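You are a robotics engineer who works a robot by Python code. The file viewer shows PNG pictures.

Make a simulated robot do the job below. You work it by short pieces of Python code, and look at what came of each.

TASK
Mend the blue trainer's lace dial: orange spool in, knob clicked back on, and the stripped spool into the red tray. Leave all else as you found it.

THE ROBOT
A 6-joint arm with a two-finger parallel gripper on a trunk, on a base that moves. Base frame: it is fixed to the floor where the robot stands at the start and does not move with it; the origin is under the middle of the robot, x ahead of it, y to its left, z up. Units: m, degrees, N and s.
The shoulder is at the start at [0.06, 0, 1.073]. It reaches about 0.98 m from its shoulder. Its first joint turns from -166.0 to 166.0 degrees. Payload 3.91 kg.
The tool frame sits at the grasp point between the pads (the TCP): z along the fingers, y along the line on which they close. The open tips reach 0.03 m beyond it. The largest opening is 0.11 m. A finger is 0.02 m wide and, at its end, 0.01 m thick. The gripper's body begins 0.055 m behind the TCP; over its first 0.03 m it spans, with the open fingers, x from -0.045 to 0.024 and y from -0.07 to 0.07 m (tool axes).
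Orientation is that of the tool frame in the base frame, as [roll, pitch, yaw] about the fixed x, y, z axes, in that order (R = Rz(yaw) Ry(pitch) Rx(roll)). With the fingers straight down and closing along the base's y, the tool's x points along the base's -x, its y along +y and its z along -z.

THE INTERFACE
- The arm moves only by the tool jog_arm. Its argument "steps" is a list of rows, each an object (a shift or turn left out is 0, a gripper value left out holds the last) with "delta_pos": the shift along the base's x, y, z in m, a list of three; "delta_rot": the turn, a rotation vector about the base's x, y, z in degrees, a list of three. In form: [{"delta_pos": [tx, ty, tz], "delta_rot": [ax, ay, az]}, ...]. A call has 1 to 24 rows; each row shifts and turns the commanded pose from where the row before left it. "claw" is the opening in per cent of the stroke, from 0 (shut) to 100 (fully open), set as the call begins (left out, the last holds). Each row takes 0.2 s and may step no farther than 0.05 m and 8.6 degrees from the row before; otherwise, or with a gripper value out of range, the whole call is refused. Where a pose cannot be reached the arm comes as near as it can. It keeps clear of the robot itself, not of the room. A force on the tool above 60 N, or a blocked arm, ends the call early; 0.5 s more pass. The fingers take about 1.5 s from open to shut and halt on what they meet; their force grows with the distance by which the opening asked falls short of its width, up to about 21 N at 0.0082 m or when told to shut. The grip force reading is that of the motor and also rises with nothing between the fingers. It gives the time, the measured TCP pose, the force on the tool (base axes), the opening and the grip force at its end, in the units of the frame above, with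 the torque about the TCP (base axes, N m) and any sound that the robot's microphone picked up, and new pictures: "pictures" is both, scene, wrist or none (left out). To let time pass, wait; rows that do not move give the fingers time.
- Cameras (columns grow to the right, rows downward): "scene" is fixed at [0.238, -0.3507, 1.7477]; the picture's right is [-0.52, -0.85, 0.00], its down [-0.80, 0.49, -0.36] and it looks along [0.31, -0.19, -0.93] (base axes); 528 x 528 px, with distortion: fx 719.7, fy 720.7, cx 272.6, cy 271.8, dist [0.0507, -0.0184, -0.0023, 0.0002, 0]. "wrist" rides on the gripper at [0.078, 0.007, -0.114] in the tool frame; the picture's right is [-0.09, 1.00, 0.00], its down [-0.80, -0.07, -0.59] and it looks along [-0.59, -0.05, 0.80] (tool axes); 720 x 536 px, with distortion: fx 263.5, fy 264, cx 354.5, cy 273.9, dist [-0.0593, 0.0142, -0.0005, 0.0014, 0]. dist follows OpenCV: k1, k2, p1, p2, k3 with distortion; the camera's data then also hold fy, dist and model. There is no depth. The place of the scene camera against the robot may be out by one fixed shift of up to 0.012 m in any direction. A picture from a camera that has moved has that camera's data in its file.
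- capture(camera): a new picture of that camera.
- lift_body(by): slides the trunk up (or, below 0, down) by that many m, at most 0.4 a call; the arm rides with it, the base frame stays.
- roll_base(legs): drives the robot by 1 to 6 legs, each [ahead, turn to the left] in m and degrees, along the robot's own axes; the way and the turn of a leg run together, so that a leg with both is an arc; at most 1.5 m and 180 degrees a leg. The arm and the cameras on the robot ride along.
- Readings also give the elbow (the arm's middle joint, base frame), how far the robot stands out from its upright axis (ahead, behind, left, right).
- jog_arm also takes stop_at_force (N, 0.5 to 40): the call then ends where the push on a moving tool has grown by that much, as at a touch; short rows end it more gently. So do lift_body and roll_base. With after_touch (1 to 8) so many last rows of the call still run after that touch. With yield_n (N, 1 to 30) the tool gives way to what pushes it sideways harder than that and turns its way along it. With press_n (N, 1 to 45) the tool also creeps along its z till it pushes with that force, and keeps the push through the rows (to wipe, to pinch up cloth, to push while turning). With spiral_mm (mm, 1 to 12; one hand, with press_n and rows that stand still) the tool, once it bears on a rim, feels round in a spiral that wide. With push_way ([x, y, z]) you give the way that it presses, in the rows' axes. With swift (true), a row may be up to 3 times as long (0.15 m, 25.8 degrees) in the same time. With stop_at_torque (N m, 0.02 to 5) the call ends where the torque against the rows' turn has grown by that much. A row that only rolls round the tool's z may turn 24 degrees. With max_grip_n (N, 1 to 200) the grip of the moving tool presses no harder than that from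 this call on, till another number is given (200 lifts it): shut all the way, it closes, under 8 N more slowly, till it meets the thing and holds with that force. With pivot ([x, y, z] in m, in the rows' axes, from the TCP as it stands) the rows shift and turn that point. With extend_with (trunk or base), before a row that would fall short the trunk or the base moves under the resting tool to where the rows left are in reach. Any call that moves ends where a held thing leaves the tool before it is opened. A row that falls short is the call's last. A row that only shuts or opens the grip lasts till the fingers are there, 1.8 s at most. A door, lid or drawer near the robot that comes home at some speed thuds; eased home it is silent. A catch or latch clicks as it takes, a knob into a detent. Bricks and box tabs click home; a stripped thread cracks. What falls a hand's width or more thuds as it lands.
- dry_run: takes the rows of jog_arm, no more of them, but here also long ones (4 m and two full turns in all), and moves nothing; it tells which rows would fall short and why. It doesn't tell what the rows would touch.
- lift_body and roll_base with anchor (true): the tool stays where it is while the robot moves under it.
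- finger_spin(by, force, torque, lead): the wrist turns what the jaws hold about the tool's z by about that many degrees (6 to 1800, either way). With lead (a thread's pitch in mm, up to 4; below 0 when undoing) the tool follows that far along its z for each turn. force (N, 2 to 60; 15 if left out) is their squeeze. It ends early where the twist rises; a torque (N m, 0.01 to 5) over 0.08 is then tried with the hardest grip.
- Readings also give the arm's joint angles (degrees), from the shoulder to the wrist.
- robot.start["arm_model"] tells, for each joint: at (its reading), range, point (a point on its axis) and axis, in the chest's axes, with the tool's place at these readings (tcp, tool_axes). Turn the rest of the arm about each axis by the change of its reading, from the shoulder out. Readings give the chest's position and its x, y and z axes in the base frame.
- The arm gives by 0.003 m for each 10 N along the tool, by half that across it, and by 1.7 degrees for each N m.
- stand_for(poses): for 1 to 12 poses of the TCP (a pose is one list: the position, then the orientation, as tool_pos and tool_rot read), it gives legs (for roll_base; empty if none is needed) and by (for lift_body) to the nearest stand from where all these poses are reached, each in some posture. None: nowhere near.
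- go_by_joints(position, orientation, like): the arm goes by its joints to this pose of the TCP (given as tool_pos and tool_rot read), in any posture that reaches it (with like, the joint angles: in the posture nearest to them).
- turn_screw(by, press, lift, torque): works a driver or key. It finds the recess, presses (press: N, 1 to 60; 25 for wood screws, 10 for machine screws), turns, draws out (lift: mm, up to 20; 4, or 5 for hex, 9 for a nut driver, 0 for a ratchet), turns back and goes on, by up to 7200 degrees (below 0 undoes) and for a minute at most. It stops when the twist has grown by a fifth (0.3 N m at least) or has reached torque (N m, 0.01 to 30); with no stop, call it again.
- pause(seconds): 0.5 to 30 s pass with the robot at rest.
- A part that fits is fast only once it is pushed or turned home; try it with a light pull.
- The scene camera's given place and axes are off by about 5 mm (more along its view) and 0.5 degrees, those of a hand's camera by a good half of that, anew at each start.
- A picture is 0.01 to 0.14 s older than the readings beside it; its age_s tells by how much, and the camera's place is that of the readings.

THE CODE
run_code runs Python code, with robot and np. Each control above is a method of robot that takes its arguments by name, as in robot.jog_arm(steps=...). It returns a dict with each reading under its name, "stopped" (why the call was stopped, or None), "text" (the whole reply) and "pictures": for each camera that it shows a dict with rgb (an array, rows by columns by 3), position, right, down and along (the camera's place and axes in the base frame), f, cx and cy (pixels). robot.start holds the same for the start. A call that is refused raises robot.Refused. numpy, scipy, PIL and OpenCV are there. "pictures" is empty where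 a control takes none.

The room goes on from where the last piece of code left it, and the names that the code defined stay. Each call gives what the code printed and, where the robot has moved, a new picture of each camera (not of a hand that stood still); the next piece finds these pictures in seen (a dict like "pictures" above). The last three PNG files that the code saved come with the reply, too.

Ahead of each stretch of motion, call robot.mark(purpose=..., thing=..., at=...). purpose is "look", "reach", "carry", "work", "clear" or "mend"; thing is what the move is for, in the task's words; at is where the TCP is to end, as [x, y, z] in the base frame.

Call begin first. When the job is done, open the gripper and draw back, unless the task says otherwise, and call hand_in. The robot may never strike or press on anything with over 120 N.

Request:
begin()

```text
The code runs in /workdir/runs/start0.
time_s: 0.0
tool_pos: [0.1724, -0.394, 1.0887]
tool_rot: [-180.0, 0.0, 180.0]
force: [0.2, -0.6, 0.4]
moment: [0.03, -0.02, 0.01]
grip_width: 0.11
grip_force: 0.1
joint angles: [74.2, 6.1, 0.0, 117.5, 0.0, 56.5, -74.2]
elbow: [0.0807, -0.0789, 1.4639]
trunk travel left (down, up): [-0.498, 0.112]
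robot x, y, heading: [-0.0002, -0.0007, -0.1]
stands out: [0.26, 0.26, 0.263, 0.464]
chest position: [0.0004, 0.0001, 1.073]
chest axes: [[1.0, 0.0001, 0.0], [-0.0001, 1.0, 0.0], [0.0, 0.0, 1.0]]
at 0 s; pictures: scene, wrist
```

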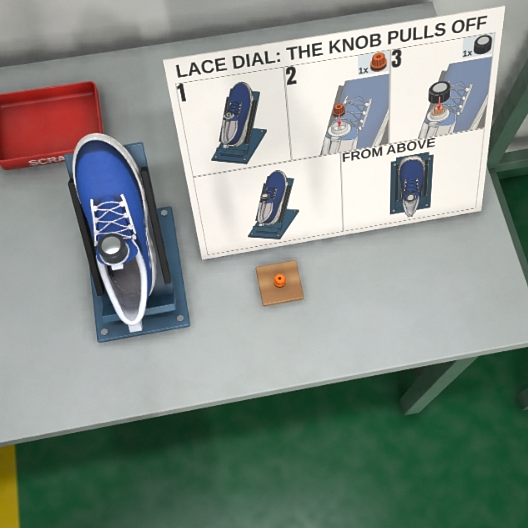

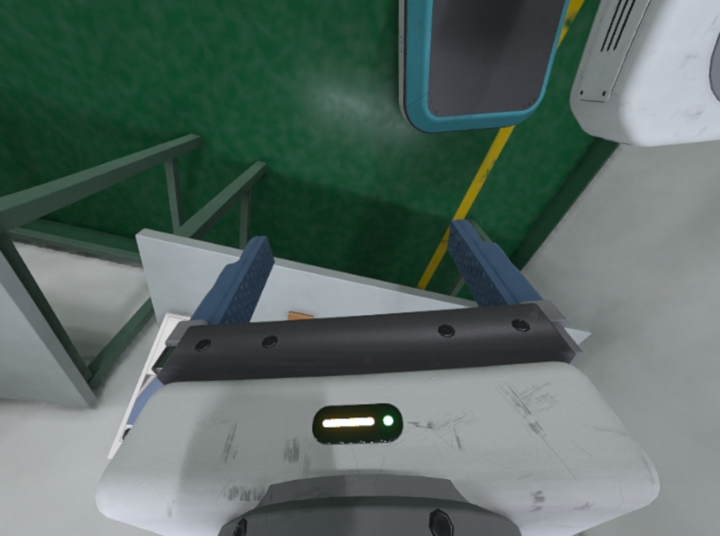

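```python
import cv2, json
from PIL import Image
s=robot.start
print({k:v for k,v in s.items() if k not in('pictures','text')})
for c,p in s['pictures'].items():
    print(c,{k:v for k,v in p.items() if k!='rgb'})
def crop(p,box,sc,name):
    im=Image.fromarray(p['rgb'] if isinstance(p,dict) else p).crop(box)
    im=im.resize((int(im.width*sc),int(im.height*sc)),Image.BICUBIC); im.save(name)
sc=s['pictures']['scene']
crop(sc,(155,0,515,270),3.5,'a.png')
crop(sc,(0,70,320,350),3.5,'b.png')
crop(sc,(290,30,500,170),6,'c.png')
```

```text
{'stopped': None, 'time_s': 0.0, 'tool_pos': [0.1724, -0.394, 1.0887], 'tool_rot': [-180.0, 0.0, 180.0], 'force': [0.2, -0.6, 0.4], 'moment': [0.03, -0.02, 0.01], 'grip_width': 0.11, 'grip_force': 0.1, 'joint angles': [74.2, 6.1, 0.0, 117.5, 0.0, 56.5, -74.2], 'elbow': [0.0807, -0.0789, 1.4639], 'trunk travel left (down, up)': [-0.498, 0.112], 'robot x, y, heading': [-0.0002, -0.0007, -0.1], 'stands out': [0.26, 0.26, 0.263, 0.464], 'chest position': [0.0004, 0.0001, 1.073], 'chest axes': [[1.0, 0.0001, 0.0], [-0.0001, 1.0, 0.0], [0.0, 0.0, 1.0]], 'arm_model': {'at': [74.2, 6.06, 0.0, 117.46, 0.0, 56.48, -74.2], 'range': [[-164.0, 164.0], [-84.0, 118.0], [0.0, 0.0], [2.0, 147.0], [-164.0, 164.0], [-115.0, 115.0], [-172.0, 172.0]], 'point': [[0.06, 0.0, -0.1598], [0.06, 0.0, 0.0002], [0.0635, -0.0122, 0.1195], [0.0817, -0.0768, 0.3939], [0.1143, -0.1918, 0.3601], [0.1714, -0.3937, 0.2211], [0.1714, -0.3937, 0.1511]], 'axis': [[0.0, 0.0, -1.0], [0.9622, 0.2723, 0.0], [0.0, 0.0, 0.0], [0.9622, 0.2723, 0.0], [0.227, -0.8022, -0.5522], [0.9622, 0.2723, -0.0001], [-0.0001, 0.0, -1.0]], 'slides': [False, False, False, False, False, False, False], 'tcp': [0.1714, -0.3937, 0.0161], 'tool_axes': [[-1.0, -0.0001, 0.0001], [-0.0001, 1.0, 0.0], [-0.0001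, 0.0, -1.0]]}}
scene {'position': array([ 0.238 , -0.3507,  1.7477]), 'right': array([-0.5218, -0.8531,  0.    ]), 'down': array([-0.795 ,  0.4862, -0.3628]), 'along': array([ 0.3095, -0.1893, -0.9319]), 'f': 719.7, 'cx': 272.6, 'cy': 271.8, 'fy': 720.7, 'dist': array([ 0.0507, -0.0184, -0.0023,  0.0002,  0.    ]), 'model': 'radial', 'age_s': 0.019}
wrist {'position': array([ 0.0942, -0.3881,  1.2027]), 'right': array([ 8.770e-02,  9.961e-01, -2.000e-04]), 'down': array([ 0.8004, -0.0704,  0.5953]), 'along': array([ 0.593 , -0.0524, -0.8035]), 'f': 263.5, 'cx': 354.5, 'cy': 273.9, 'fy': 264.0, 'dist': array([-0.0593,  0.0142, -0.0005,  0.0014,  0.    ]), 'model': 'radial', 'age_s': 0.02}
at 0 s; pictures: a.png, b.png, c.png
```

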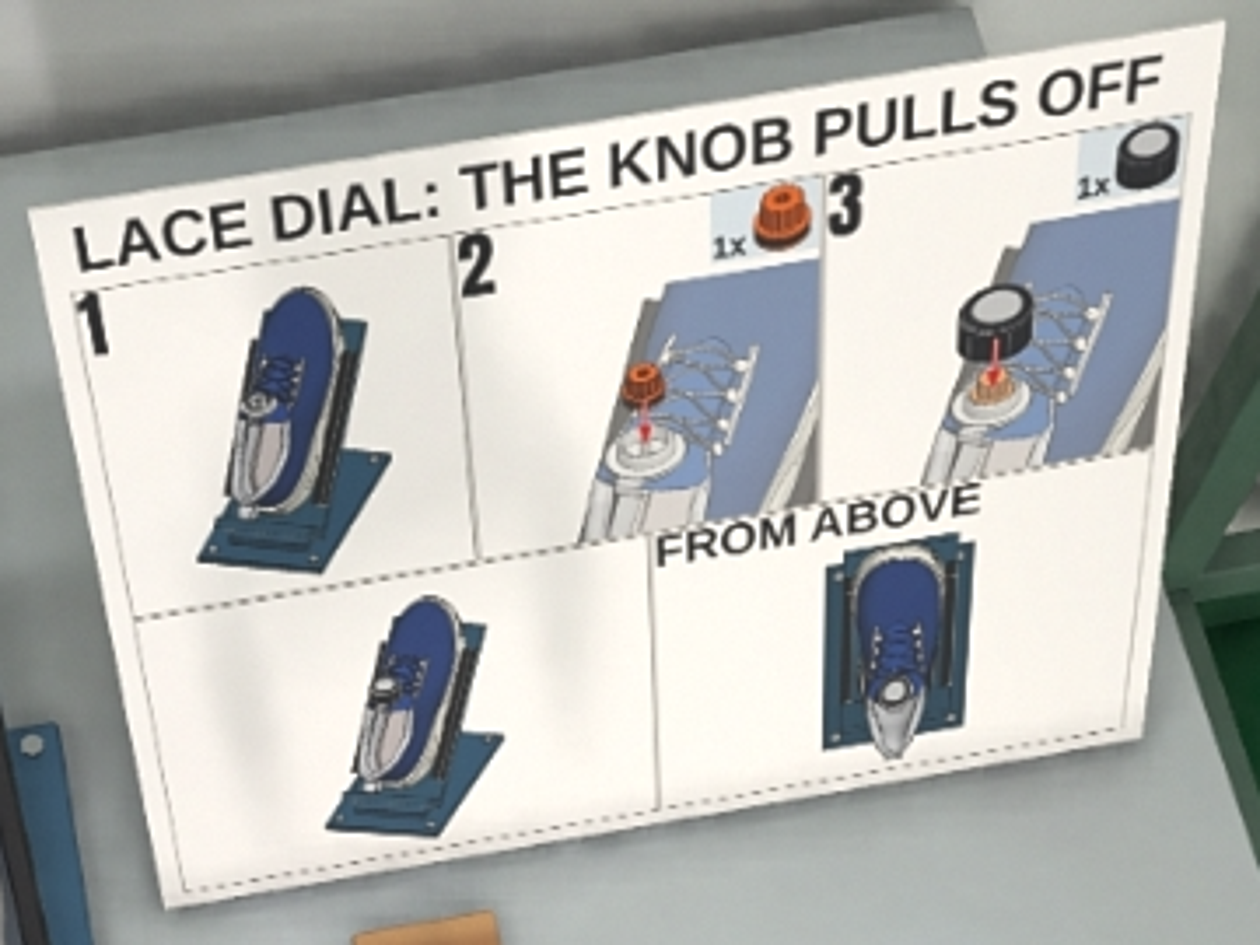

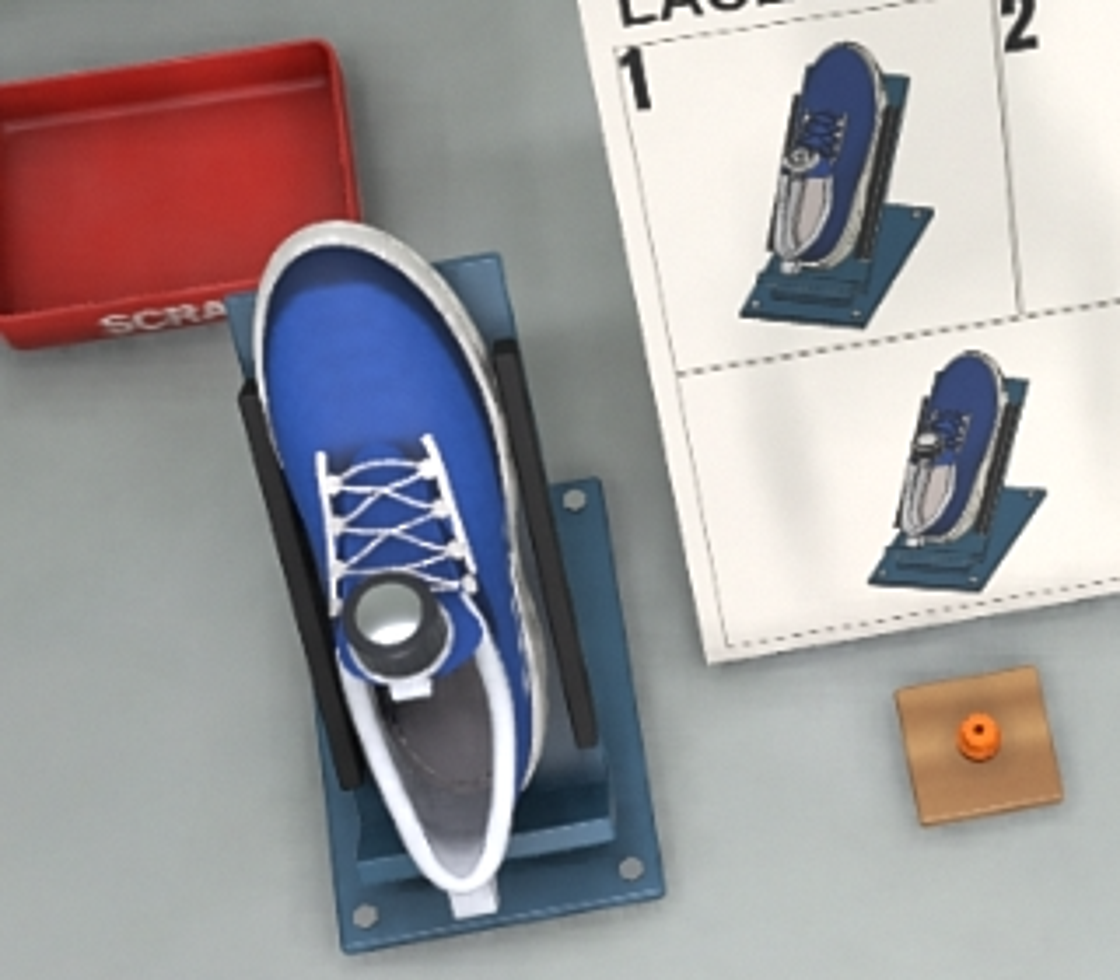

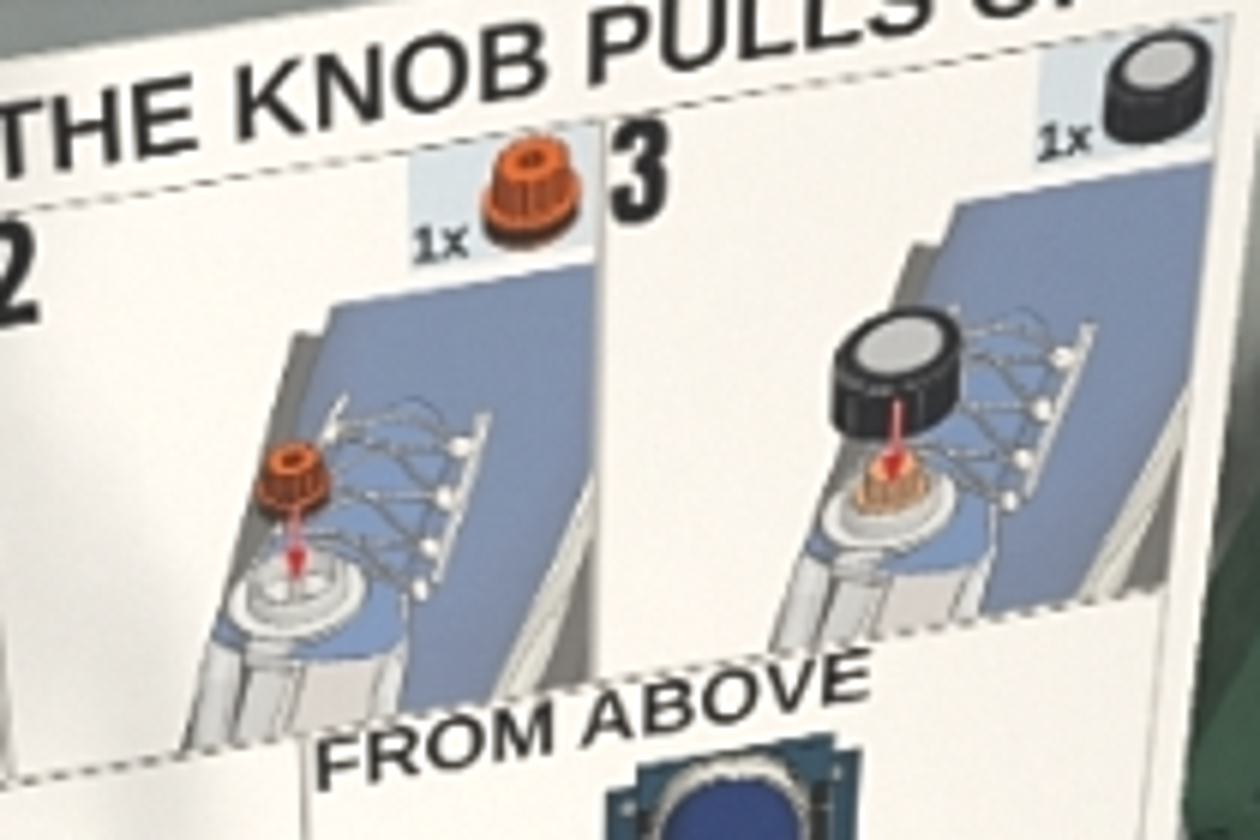

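```python
from scipy.spatial.transform import Rotation as Rot
def KK(p): return np.array([[p['f'],0,p['cx']],[0,p['fy'],p['cy']],[0,0,1.]])
def RR(p): 
    M=np.array([p['right'],p['down'],p['along']],float); u,_,vt=np.linalg.svd(M); return u@vt
def ray(p,uv):
    n=cv2.undistortPointsIter(np.array([[uv]],float),KK(p),np.array(p['dist'],float),None,None,(3,100,1e-10))[0,0]
    d=RR(p).T@np.array([n[0],n[1],1.]); return np.array(p['position'],float),d/np.linalg.norm(d)
def onz(p,uv,z):
    o,d=ray(p,uv); return o+d*(z-o[2])/d[2]
def proj(p,X):
    X=np.atleast_2d(np.array(X,float)); Xc=(X-np.array(p['position']))@RR(p).T
    return cv2.projectPoints(Xc,np.zeros(3),np.zeros(3),KK(p),np.array(p['dist'],float))[0][:,0]
def tri(obs):
    A=np.zeros((3,3));b=np.zeros(3);rs=[ray(p,uv) for p,uv in obs]
    for o,d in rs:
        M=np.eye(3)-np.outer(d,d);A+=M;b+=M@o
    X=np.linalg.solve(A,b)
    return X,[float(np.linalg.norm(np.cross(X-o,d))) for o,d in rs]
def gcrop(p,box,sc,name,step=10,pts=None,gain=1.0):
    from PIL import ImageDraw
    a=p['rgb'] if isinstance(p,dict) else p
    if gain!=1.0: a=(255*(a/255.)**(1/gain)).astype(np.uint8)
    im=Image.fromarray(a).crop(box); im=im.resize((int(im.width*sc),int(im.height*sc)),Image.BICUBIC)
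    d=ImageDraw.Draw(im)
    for x in range((box[0]//step+1)*step,box[2],step):
        X=(x+.5-box[0])*sc; d.line([X,0,X,8],fill='yellow'); d.text((X+2,8),str(x),fill='yellow')
    for y in range((box[1]//step+1)*step,box[3],step):
        Y=(y+.5-box[1])*sc; d.line([0,Y,8,Y],fill='yellow'); d.text((10,Y-5),str(y),fill='yellow')
    if pts is not None:
        for u,v in pts:
            X=(u+.5-box[0])*sc;Y=(v+.5-box[1])*sc; d.ellipse([X-1.5,Y-1.5,X+1.5,Y+1.5],fill=(0,255,0))
    im.save(name)
np.set_printoptions(precision=4,suppress=True)
w0=s['pictures']['wrist']; sc0=sc
gcrop(w0,(120,210,340,350),5,'a.png')
gcrop(sc0,(245,250,315,315),14,'b.png',5)
gcrop(sc0,(80,215,150,285),14,'c.png',5)
```

```text
at 0 s; pictures: a.png, b.png, c.png
```

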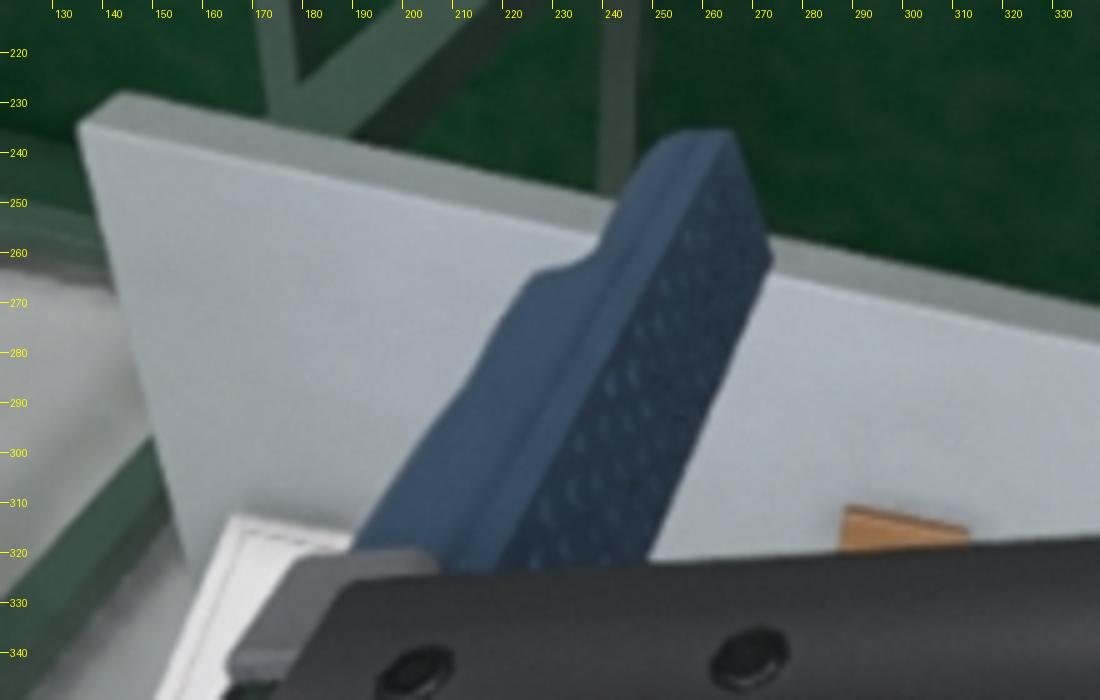

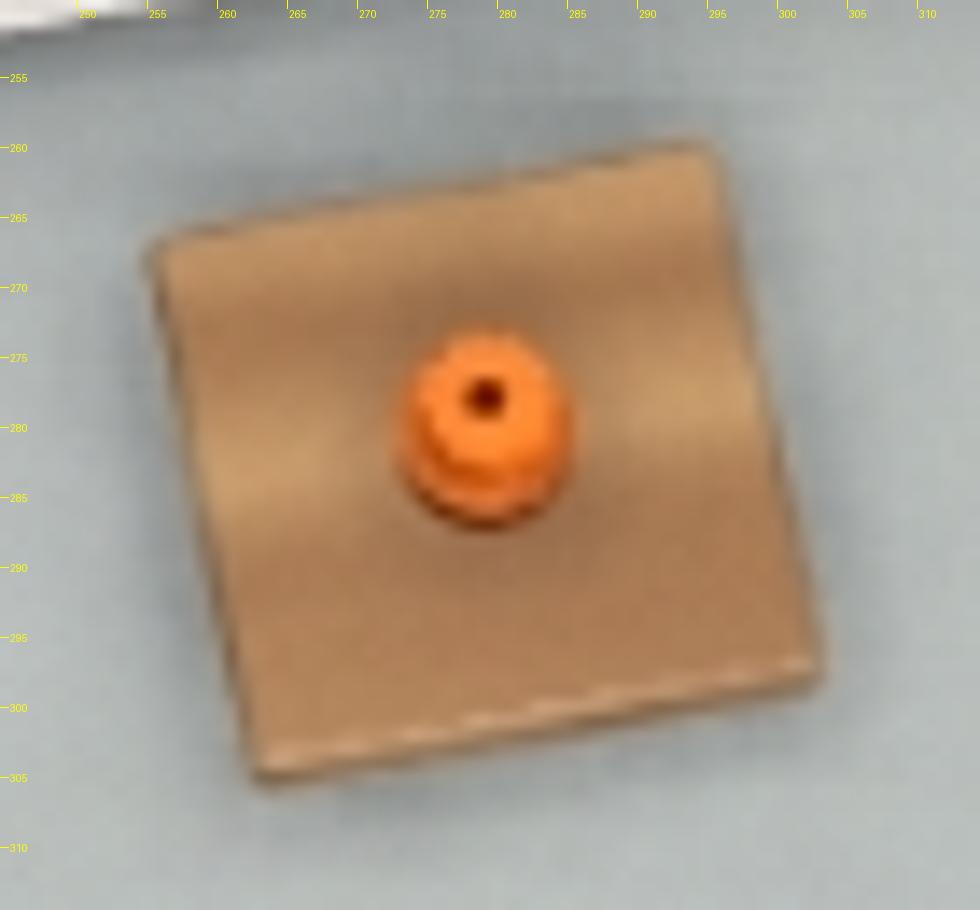

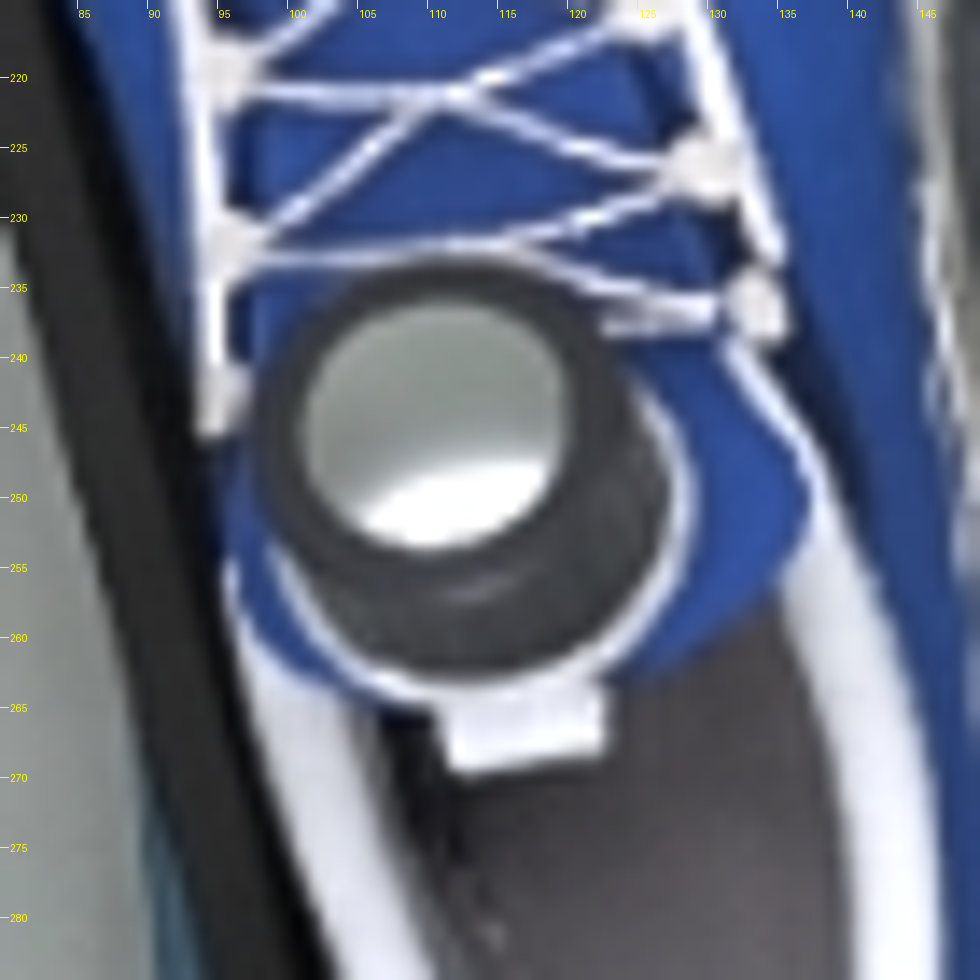

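```python
print(tri([(w0,(288.5,311.7)),(sc0,(303,297))]))
print(tri([(w0,(313.5,316)),(sc0,(262.5,304))]))
print(tri([(w0,(166,312.5)),(sc0,(481,210.5))]))
for z in (0.78,0.8,0.85,0.9):
    print(z,'edge scene',onz(sc0,(0,441),z),onz(sc0,(527,343),z),'wrist',onz(w0,(135,234.5),z),onz(w0,(339,279),z))
```

```text
(array([ 0.5041, -0.5701,  0.7749]), [0.00494770962178772, 0.0049477096217876056])
(array([ 0.5272, -0.5166,  0.7698]), [0.005484001705686789, 0.005484001705686591])
(array([ 0.4811, -0.8636,  0.7779]), [0.0006520265306173671, 0.000652026530617494])
0.78 edge scene [ 0.5427 -0.1177  0.78  ] [ 0.2859 -0.7918  0.78  ] wrist [ 0.2795 -0.8161  0.78  ] [ 0.4162 -0.4481  0.78  ]
0.8 edge scene [ 0.5364 -0.1225  0.8   ] [ 0.2849 -0.7827  0.8   ] wrist [ 0.2708 -0.7958  0.8   ] [ 0.401  -0.4452  0.8   ]
0.85 edge scene [ 0.5206 -0.1346  0.85  ] [ 0.2824 -0.7599  0.85  ] wrist [ 0.2488 -0.7452  0.85  ] [ 0.3629 -0.4381  0.85  ]
0.9 edge scene [ 0.5049 -0.1466  0.9   ] [ 0.28   -0.7371  0.9   ] wrist [ 0.2269 -0.6946  0.9   ] [ 0.3248 -0.431   0.9   ]
at 0 s; pictures: none, as the robot has not moved
```

```python
zt=0.765
for n,uv in dict(spool=(279,278),baseNL=(97,341),baseNR=(189,325),baseFR=(171,206),sheetBL=(202,259),sheetBR=(481,210),trayNL=(3,169),trayFR=(95,83),trayC=(45,125)).items(): print(n,onz(sc0,uv,zt))
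for z in (0.85,0.9,0.93,0.96,1.0,1.05):
    a=onz(sc0,(97.5,246),z);b=onz(sc0,(123.5,244),z)
    print(z,'knob',onz(sc0,(110.3,244.8),z),np.linalg.norm(a-b),'toe',onz(sc0,(95,135),z),'sheetTL',onz(sc0,(163,59),z),onz(sc0,(505,6),z))
```

```text
spool [ 0.5512 -0.5532  0.765 ]
baseNL [ 0.6042 -0.2847  0.765 ]
baseNR [ 0.5572 -0.4064  0.765 ]
baseFR [ 0.7359 -0.4746  0.765 ]
sheetBL [ 0.6359 -0.472   0.765 ]
sheetBR [ 0.4854 -0.8704  0.765 ]
trayNL [ 0.9249 -0.2847  0.765 ]
trayFR [ 0.9934 -0.4758  0.765 ]
trayC [ 0.9633 -0.3732  0.765 ]
0.85 knob [ 0.6842 -0.3659  0.85  ] 0.03493923604253033 toe [ 0.8488 -0.4251  0.85  ] sheetTL [ 0.9138 -0.5711  0.85  ] [ 0.7231 -1.0668  0.85  ]
0.9 knob [ 0.6593 -0.365   0.9   ] 0.03299319415534476 toe [ 0.8147 -0.421   0.9   ] sheetTL [ 0.8761 -0.5589  0.9   ] [ 0.6961 -1.0269  0.9   ]
0.93 knob [ 0.6444 -0.3645  0.93  ] 0.03182556902303347 toe [ 0.7943 -0.4185  0.93  ] sheetTL [ 0.8535 -0.5515  0.93  ] [ 0.6798 -1.003   0.93  ]
0.96 knob [ 0.6295 -0.364   0.96  ] 0.030657943890722027 toe [ 0.7739 -0.416   0.96  ] sheetTL [ 0.8309 -0.5441  0.96  ] [ 0.6636 -0.9791  0.96  ]
1.0 knob [ 0.6096 -0.3633  1.    ] 0.029101110380973575 toe [ 0.7467 -0.4127  1.    ] sheetTL [ 0.8008 -0.5343  1.    ] [ 0.642  -0.9471  1.    ]
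1.05 knob [ 0.5848 -0.3625  1.05  ] 0.027155068493787952 toe [ 0.7127 -0.4085  1.05  ] sheetTL [ 0.7632 -0.522   1.05  ] [ 0.615  -0.9073  1.05  ]
at 0 s; pictures: none, as the robot has not moved
```

```python
last=dict(robot.start)
def Rt(r): return Rot.from_euler('xyz',r,degrees=True)
def Rdown(h): return Rot.from_euler('z',h,degrees=True)*Rt([180,0,180])
def show(r):
    print({k:r[k] for k in ('time_s','tool_pos','tool_rot','force','moment','grip_width','grip_force','stopped') if k in r})
    ex=[l for l in r['text'].split('\n') if not l.startswith(('time_s','tool_','force:','moment','grip_','elbow','trunk','robot x','stands','chest','joint'))]
    print('   ',ex)
def rows_path(pts,R1=None,vmax=0.04,wmax=7,p0=None,R0=None,nmin=2,rnd=0.03):
    p0=np.array(last['tool_pos'] if p0 is None else p0,float); R0=Rt(last['tool_rot']) if R0 is None else R0
    P=[p0]+[np.array(p,float) for p in pts]
    Q=[P[0]]
    for i in range(1,len(P)-1):
        a,b,c=P[i-1],P[i],P[i+1]; la=np.linalg.norm(b-a); lc=np.linalg.norm(c-b); r=min(rnd,la*.5,lc*.5)
        A=b+(a-b)/la*r; C=b+(c-b)/lc*r
        for t in np.linspace(0,1,12): Q.append((1-t)**2*A+2*t*(1-t)*b+t*t*C)
    Q.append(P[-1]); Q=np.array(Q); S=np.r_[0,np.cumsum(np.linalg.norm(np.diff(Q,axis=0),axis=1))]
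    rv=np.zeros(3) if R1 is None else (R1*R0.inv()).as_rotvec(degrees=True)
    for n in range(nmin,25):
        w=np.minimum(1,np.minimum(np.arange(n)+.7,n-np.arange(n)-.3)/2.5); w=w/w.sum()
        if w.max()*S[-1]<=vmax and w.max()*np.linalg.norm(rv)<=wmax: break
    u=np.r_[0,np.cumsum(w)]*S[-1]
    X=np.stack([np.interp(u,S,Q[:,k]) for k in range(3)],1)
    return [dict(delta_pos=(X[i+1]-X[i]).tolist(),delta_rot=(rv*w[i]).tolist()) for i in range(n)]
def jog(rows,**kw):
    global last
    r=robot.jog_arm(steps=rows,**kw); last=r; show(r); return r
def go(pts,R1=None,vmax=0.04,nmin=2,rnd=0.03,**kw):
    return jog(rows_path(pts,R1,vmax=vmax,nmin=nmin,rnd=rnd),**kw)
H=-20.9
robot.mark(purpose='reach',thing='knob',at=[0.54,-0.36,1.05])
r=go([[0.54,-0.36,1.05]],Rdown(H),claw=55,pictures='both')
w1=r['pictures']['wrist']; sc1=r['pictures']['scene']
```

```text
{'time_s': 3.0, 'tool_pos': [0.5395, -0.3583, 1.0499], 'tool_rot': [-179.8, -0.2, 159.1], 'force': [0.2, -0.5, 0.1], 'moment': [0.01, 0.01, -0.01], 'grip_width': 0.0603, 'grip_force': 0.0, 'stopped': None}
    []
at 3 s; pictures: scene, wrist
```

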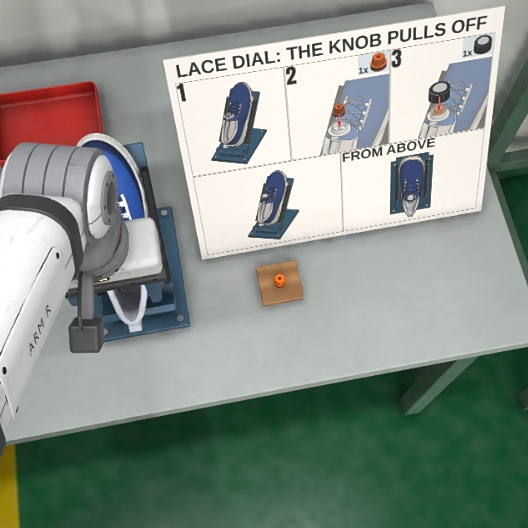

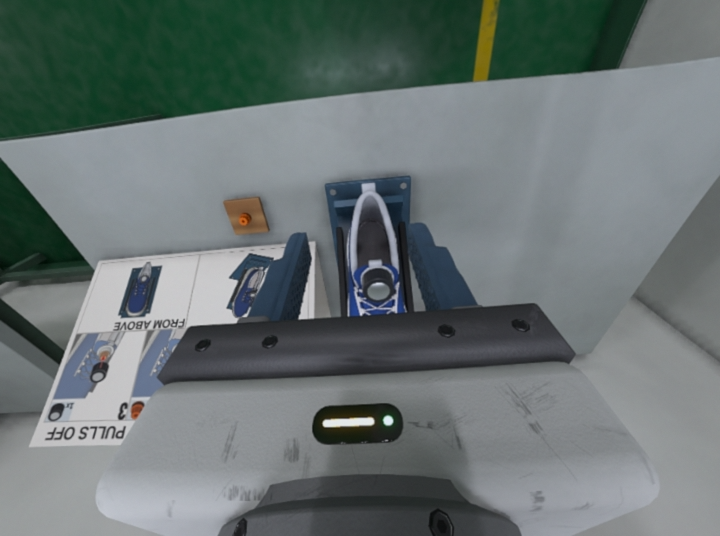

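```python
gcrop(w1,(345,250,410,320),14,'a.png',5,gain=1.3)
gcrop(w1,(215,185,280,245),14,'b.png',5)
gcrop(w1,(315,165,425,235),10,'c.png',5,gain=1.3)
```

```text
at 3 s; pictures: a.png, b.png, c.png
```

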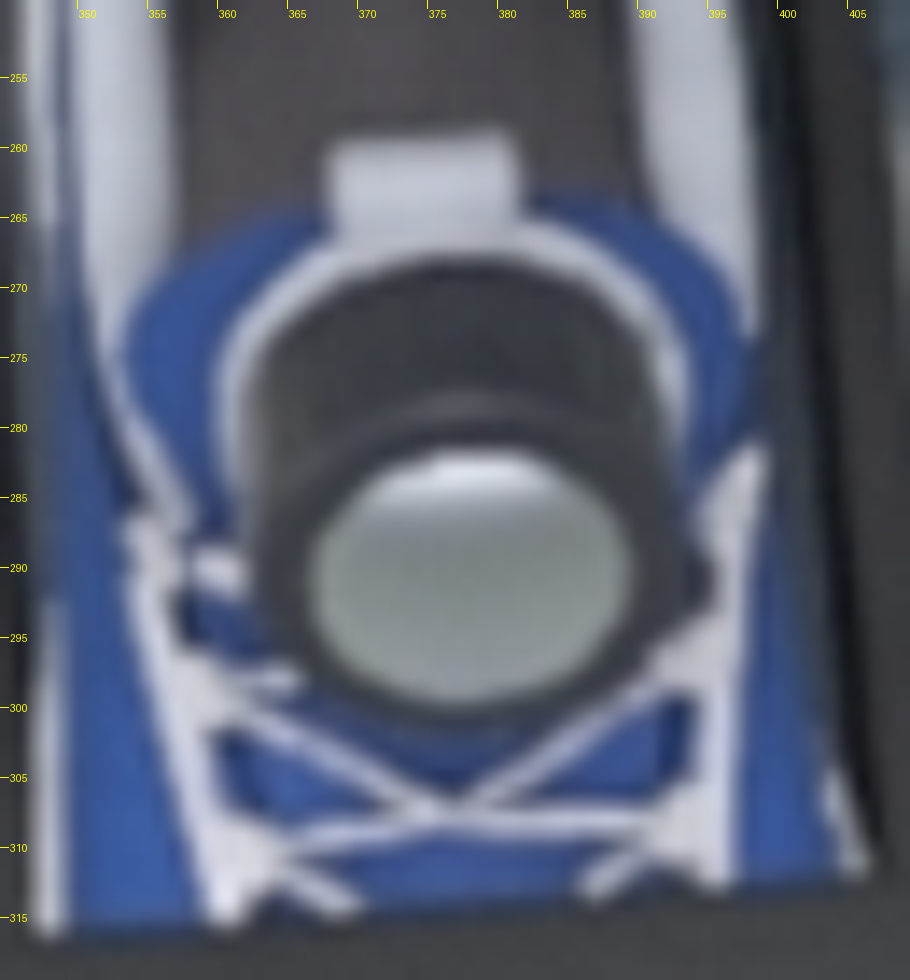

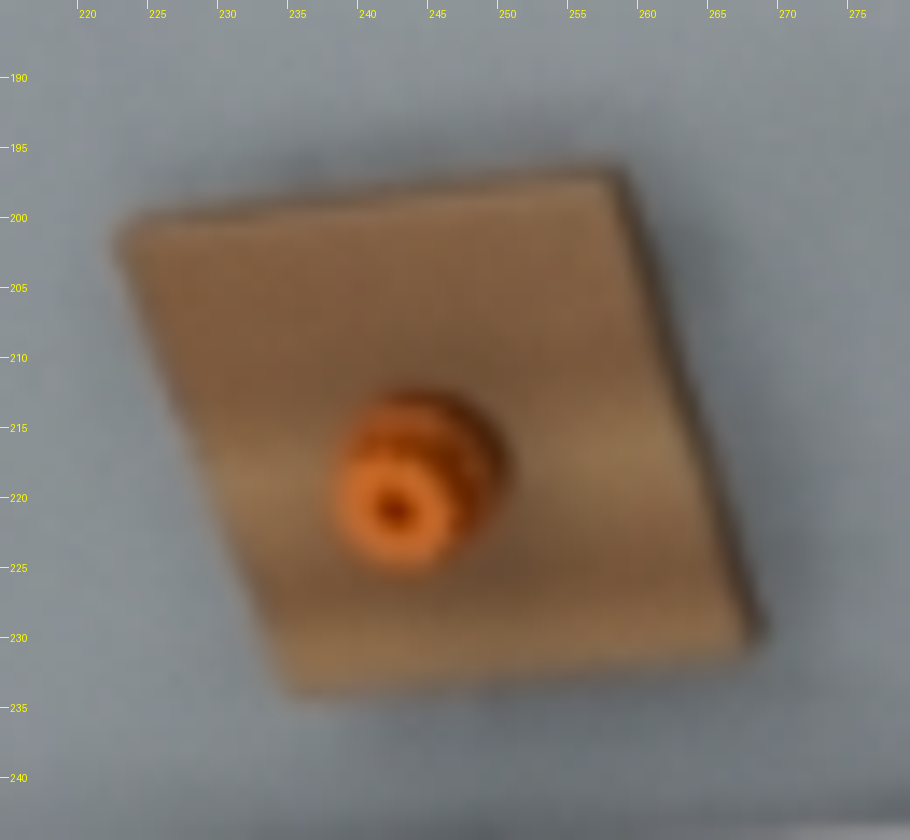

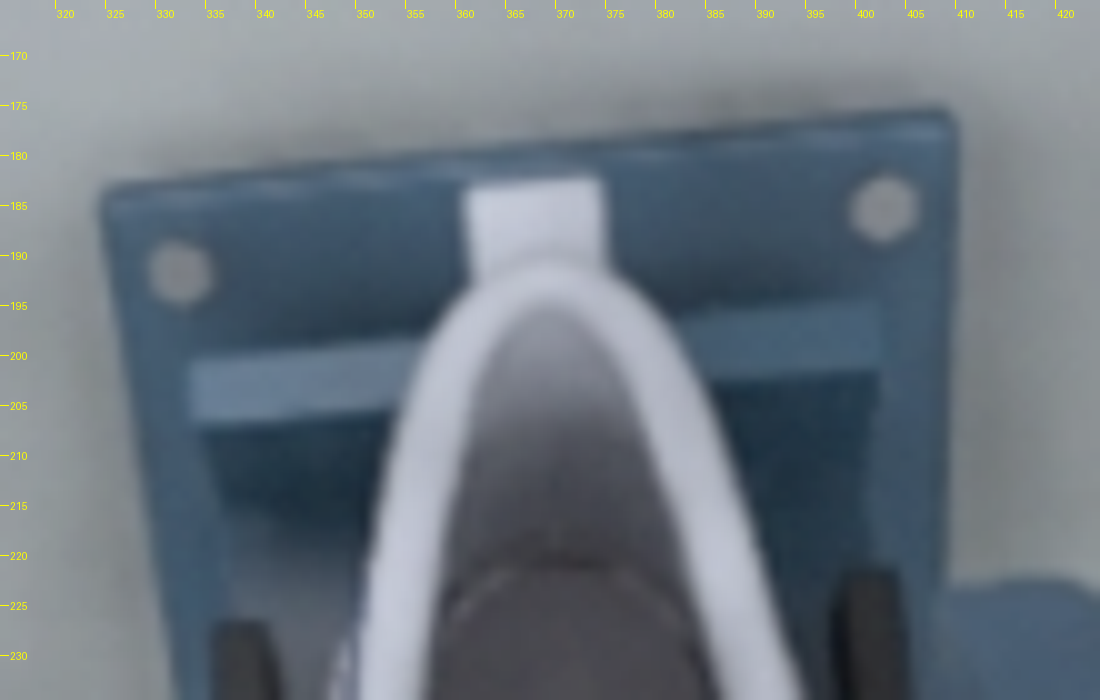

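```python
print('knob',tri([(w1,(378,290.6)),(sc0,(110.3,244.8))]))
print('spool',tri([(w1,(242.7,221)),(sc0,(279.2,277.8))]))
print('c1',tri([(w0,(288.5,311.7)),(w1,(222.5,201))]))
print('c2',tri([(w0,(313.5,316)),(w1,(258,197.3))]))
print('c1s',tri([(sc0,(303,297)),(w1,(222.5,201))]))
print('bolt',tri([(sc0,(179.5,317.6)),(w1,(332.5,191.8))]),tri([(sc0,(104,331.3)),(w1,(402.8,185.3))]))
for z in (0.92,0.93,0.94,0.95,0.96,0.97):
    print(z,onz(w1,(378,290.6),z),np.linalg.norm(onz(w1,(366.6,291),z)-onz(w1,(389.4,290),z)),np.linalg.norm(onz(sc0,(101,245.5),z)-onz(sc0,(119.7,244),z)))
```

```text
knob (array([ 0.6098, -0.3665,  0.9936]), [0.004061590078989137, 0.004061590078989126])
spool (array([ 0.5431, -0.5469,  0.8034]), [0.003927628144662523, 0.003927628144662592])
c1 (array([ 0.5133, -0.5797,  0.7644]), [4.452919236904173e-05, 4.45291923690575e-05])
c2 (array([ 0.5344, -0.525 ,  0.7624]), [0.0006034551130356916, 0.0006034551130357362])
c1s (array([ 0.5074, -0.5653,  0.7831]), [0.0043486761682478125, 0.0043486761682475315])
bolt (array([ 0.5561, -0.3986,  0.8305]), [0.004678824504514883, 0.004678824504514674]) (array([ 0.4694, -0.3219,  1.1525]), [0.005249253978572313, 0.005249253978572249])
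0.92 [ 0.6655 -0.3887  0.92  ] 0.02729097318953094 0.023173377725340776
0.93 [ 0.6574 -0.386   0.93  ] 0.026165572233261637 0.02289340457413454
0.94 [ 0.6494 -0.3834  0.94  ] 0.025040171276992287 0.02261343142292836
0.95 [ 0.6414 -0.3807  0.95  ] 0.023914770320722933 0.022333458271722128
0.96 [ 0.6334 -0.3781  0.96  ] 0.02278936936445368 0.022053485120515845
0.97 [ 0.6253 -0.3754  0.97  ] 0.021663968408184322 0.02177351196930961
at 3 s; pictures: none, as the robot has not moved
```

```python
robot.mark(purpose='reach',thing='knob',at=[0.632,-0.378,1.03])
r=go([[0.632,-0.378,1.03]],Rdown(H),vmax=0.03,pictures='wrist')
w2=robot.capture(camera='wrist')['pictures']['wrist']
gcrop(w2,(300,170,420,300),8,'a.png',5,gain=1.3)
```

```text
{'time_s': 4.6, 'tool_pos': [0.6321, -0.3795, 1.0288], 'tool_rot': [179.7, 0.3, 159.3], 'force': [0.8, 0.1, 0.0], 'moment': [0.02, 0.02, 0.0], 'grip_width': 0.0603, 'grip_force': 0.1, 'stopped': None}
    []
at 5 s; pictures: scene, wrist, a.png
```

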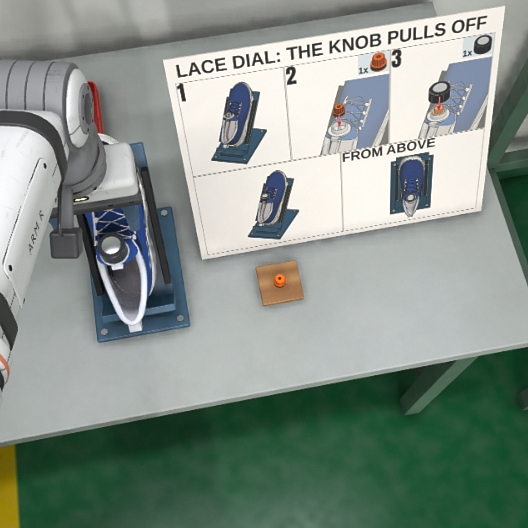

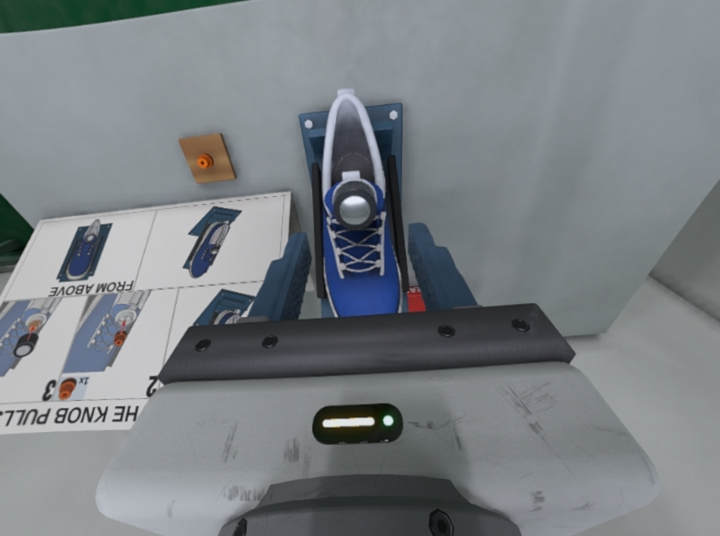

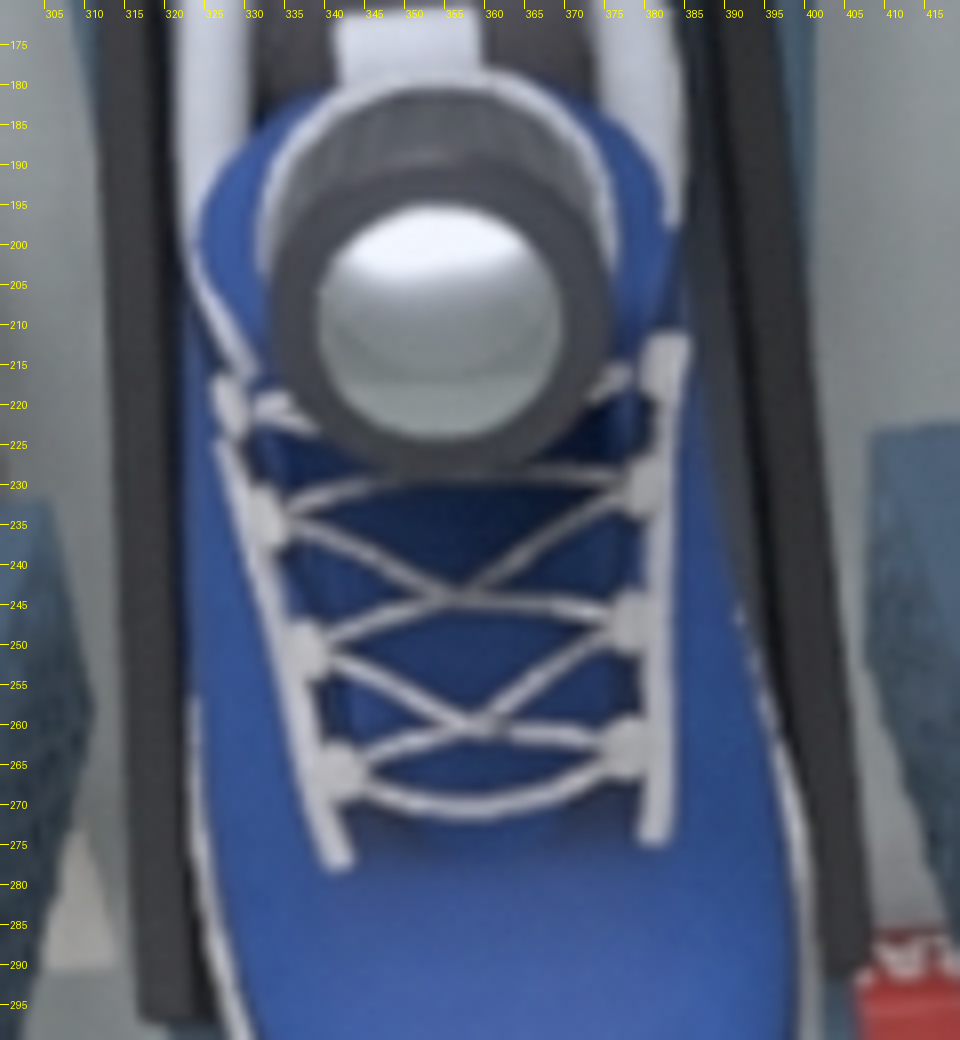

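```python
from scipy.ndimage import map_coordinates, gaussian_filter
from scipy.optimize import least_squares
def edges(img,c,r0,r1,sign=-1,angs=None,ax=(1,1)):
    out=[]
    for a in (np.arange(0,360,8) if angs is None else angs):
        d=np.array([np.cos(np.radians(a))*ax[0],np.sin(np.radians(a))*ax[1]]); t=np.arange(r0,r1,0.05)
        v=map_coordinates(img,[c[1]+t*d[1],c[0]+t*d[0]],order=3); g=np.gradient(v)*sign
        i=np.argmax(g)
        if 2<i<len(t)-3: out.append(np.array(c)+t[i]*d)
    return np.array(out)
def gray(p): return gaussian_filter(p['rgb'].astype(float).mean(2),0.5)
e1=edges(gray(w1),(378,290.6),9.5,13.5,ax=(1,0.8)); e2=edges(gray(w2),(354.5,209.7),13,17.5,ax=(1,.95))
es=edges(gray(sc0),(110.3,244.8),7.5,11.5,ax=(1,.95))
def circres(p,e,c,n,r):
    out=[]
    for uv in e:
        o,d=ray(p,uv); X=o+d*np.dot(c-o,n)/np.dot(d,n); out.append(np.linalg.norm(X-c)-r)
    return np.array(out)
def f(x):
    n=np.array([x[4],x[5],1]);n/=np.linalg.norm(n)
    return np.r_[circres(w1,e1,x[:3],n,x[3]),circres(w2,e2,x[:3],n,x[3])]*1000
o=least_squares(f,[0.63,-0.377,0.963,0.011,0,0],loss='soft_l1',f_scale=.2);print(o.x,np.std(o.fun))
K0=o.x[:3].copy()
def circ(c,r,n=48): 
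    a=np.linspace(0,2*np.pi,n,endpoint=False); return np.array(c)+r*np.c_[np.cos(a),np.sin(a),0*a]
pts=np.r_[circ(K0,o.x[3]),circ(K0-[0,0,0.001],0.016),circ(K0-[0,0,0.017],0.016)]
gcrop(w2,(320,165,390,240),13,'a.png',5,pts=proj(w2,pts),gain=1.3)
gcrop(w1,(345,250,410,320),14,'b.png',5,pts=proj(w1,pts),gain=1.3)
def T(r,x): return np.array(r['tool_pos'])+Rt(r['tool_rot']).apply(x)
g=last['grip_width']/2
fp=[T(last,[x,y,z]) for x in(-.01,0,.01) for y in(-g,g) for z in (0.03,0.02,0.01,0)]
gcrop(w2,(260,205,460,325),6,'c.png',10,pts=proj(w2,fp),gain=1.5)
print('spool',tri([(w1,(242.7,221)),(w2,(202.5,161.5))]))
```

```text
[ 0.6342 -0.3792  0.9594  0.0112 -0.0136  0.0289] 0.605018840251325
spool (array([ 0.5513, -0.5615,  0.7829]), [2.915376487083723e-05, 2.9153764870911057e-05])
at 5 s; pictures: a.png, b.png, c.png
```

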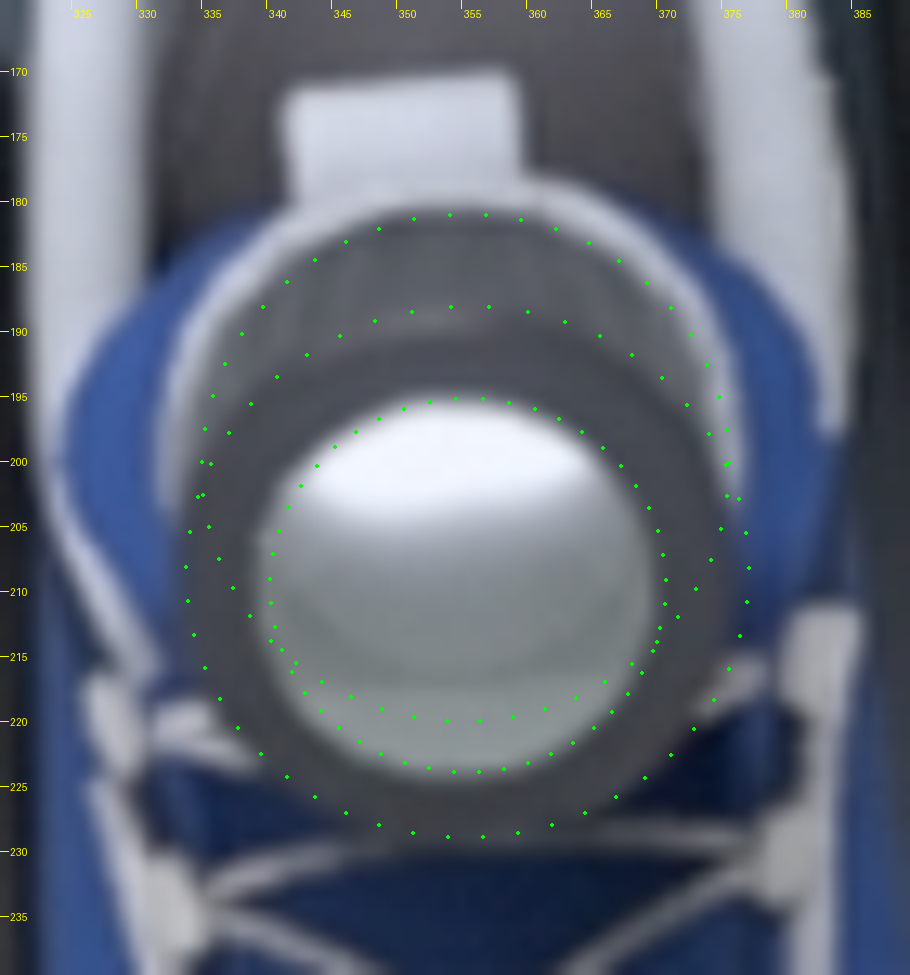

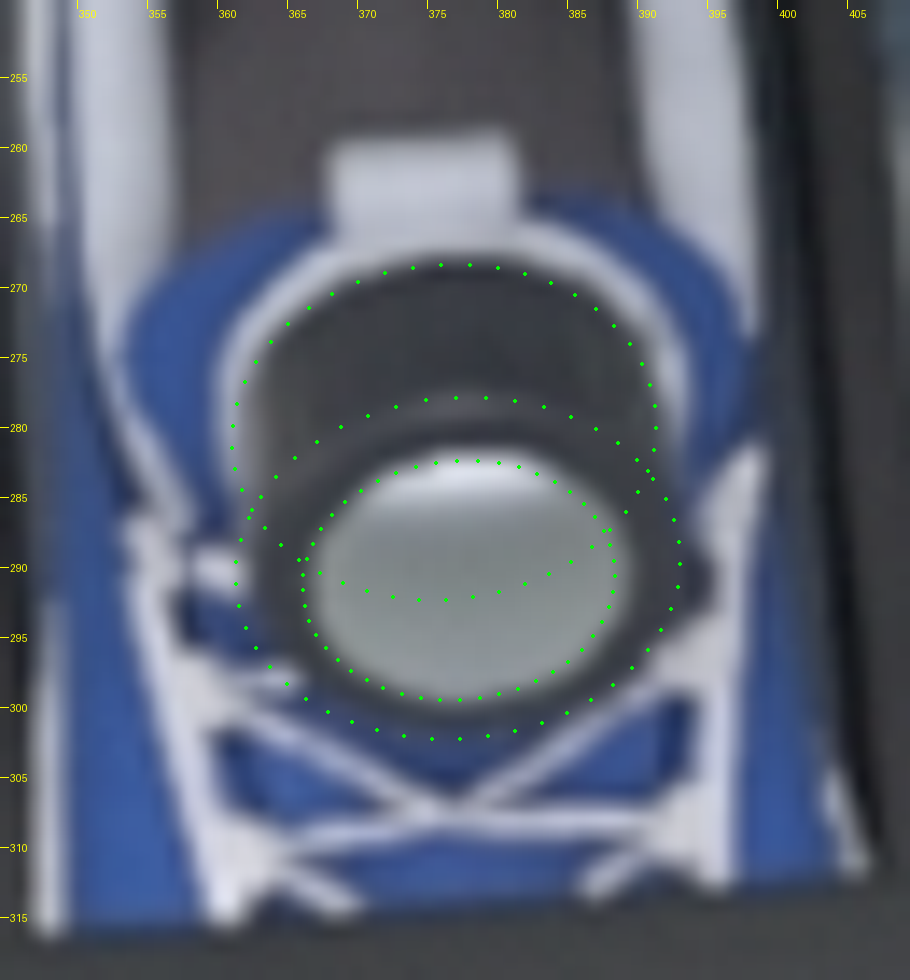

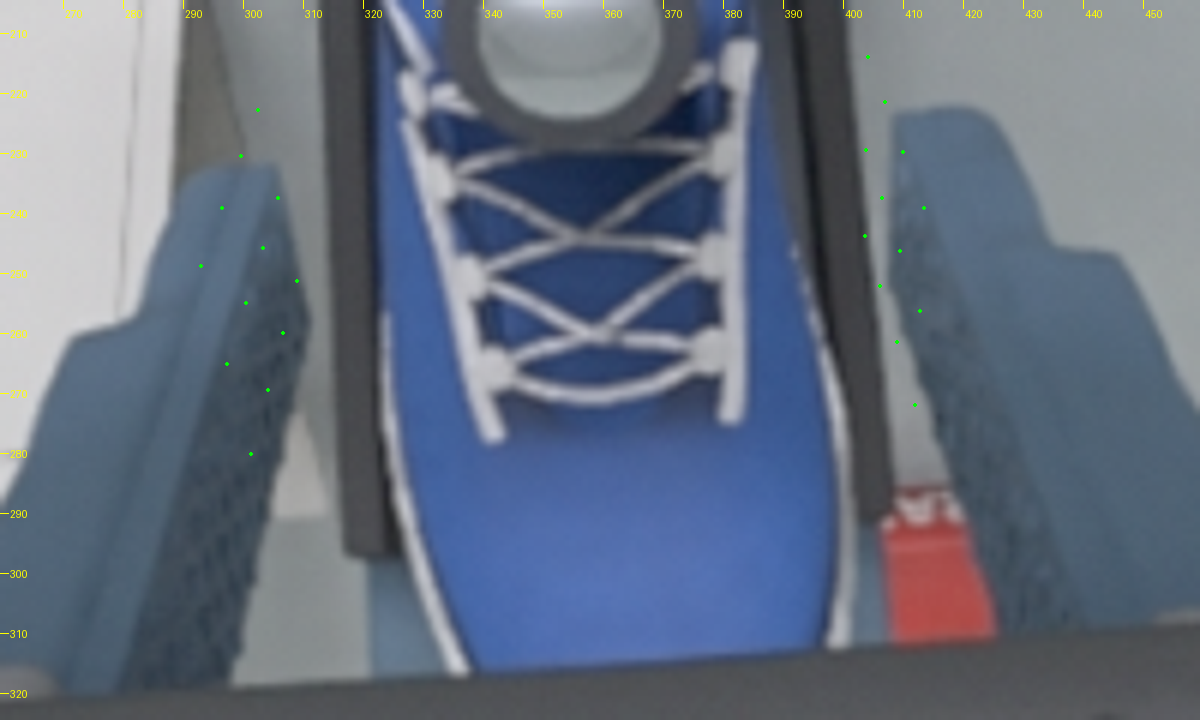

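```python
def tile(items,name):
    ims=[]
    for it in items:
        gcrop(*it[:3],'_t.png',**(it[3] if len(it)>3 else {})); ims.append(Image.open('_t.png').copy())
    import os; os.remove('_t.png')
    W=sum(i.width for i in ims);Hh=max(i.height for i in ims);o=Image.new('RGB',(W,Hh));x=0
    for i in ims:o.paste(i,(x,0));x+=i.width
    o.save(name)
k=dict(step=5,gain=1.6)
tile([(w0,(235,222,285,285),13,k),(w0,(435,208,485,271),13,k)],'a.png')
tile([(w2,(275,220,325,283),13,k),(w2,(395,210,445,273),13,k)],'b.png')
tile([(w1,(275,220,325,283),13,k),(w1,(395,210,445,273),13,k)],'c.png')
R=Rt(last['tool_rot']);print(R.inv().apply(w2['position']-np.array(last['tool_pos'])),R.inv().apply(RR(w2)))
R=Rt(s['tool_rot']);print(R.inv().apply(w0['position']-np.array(s['tool_pos'])),R.inv().apply(RR(w0)))
```

```text
[ 0.0755  0.007  -0.114 ] [[-0.0915  0.9958 -0.0001]
 [-0.8006 -0.0736 -0.5947]
 [-0.5922 -0.0543  0.8039]]
[ 0.0782  0.0059 -0.114 ] [[-0.0877  0.9961  0.0002]
 [-0.8004 -0.0704 -0.5953]
 [-0.593  -0.0524  0.8035]]
at 5 s; pictures: a.png, b.png, c.png
```

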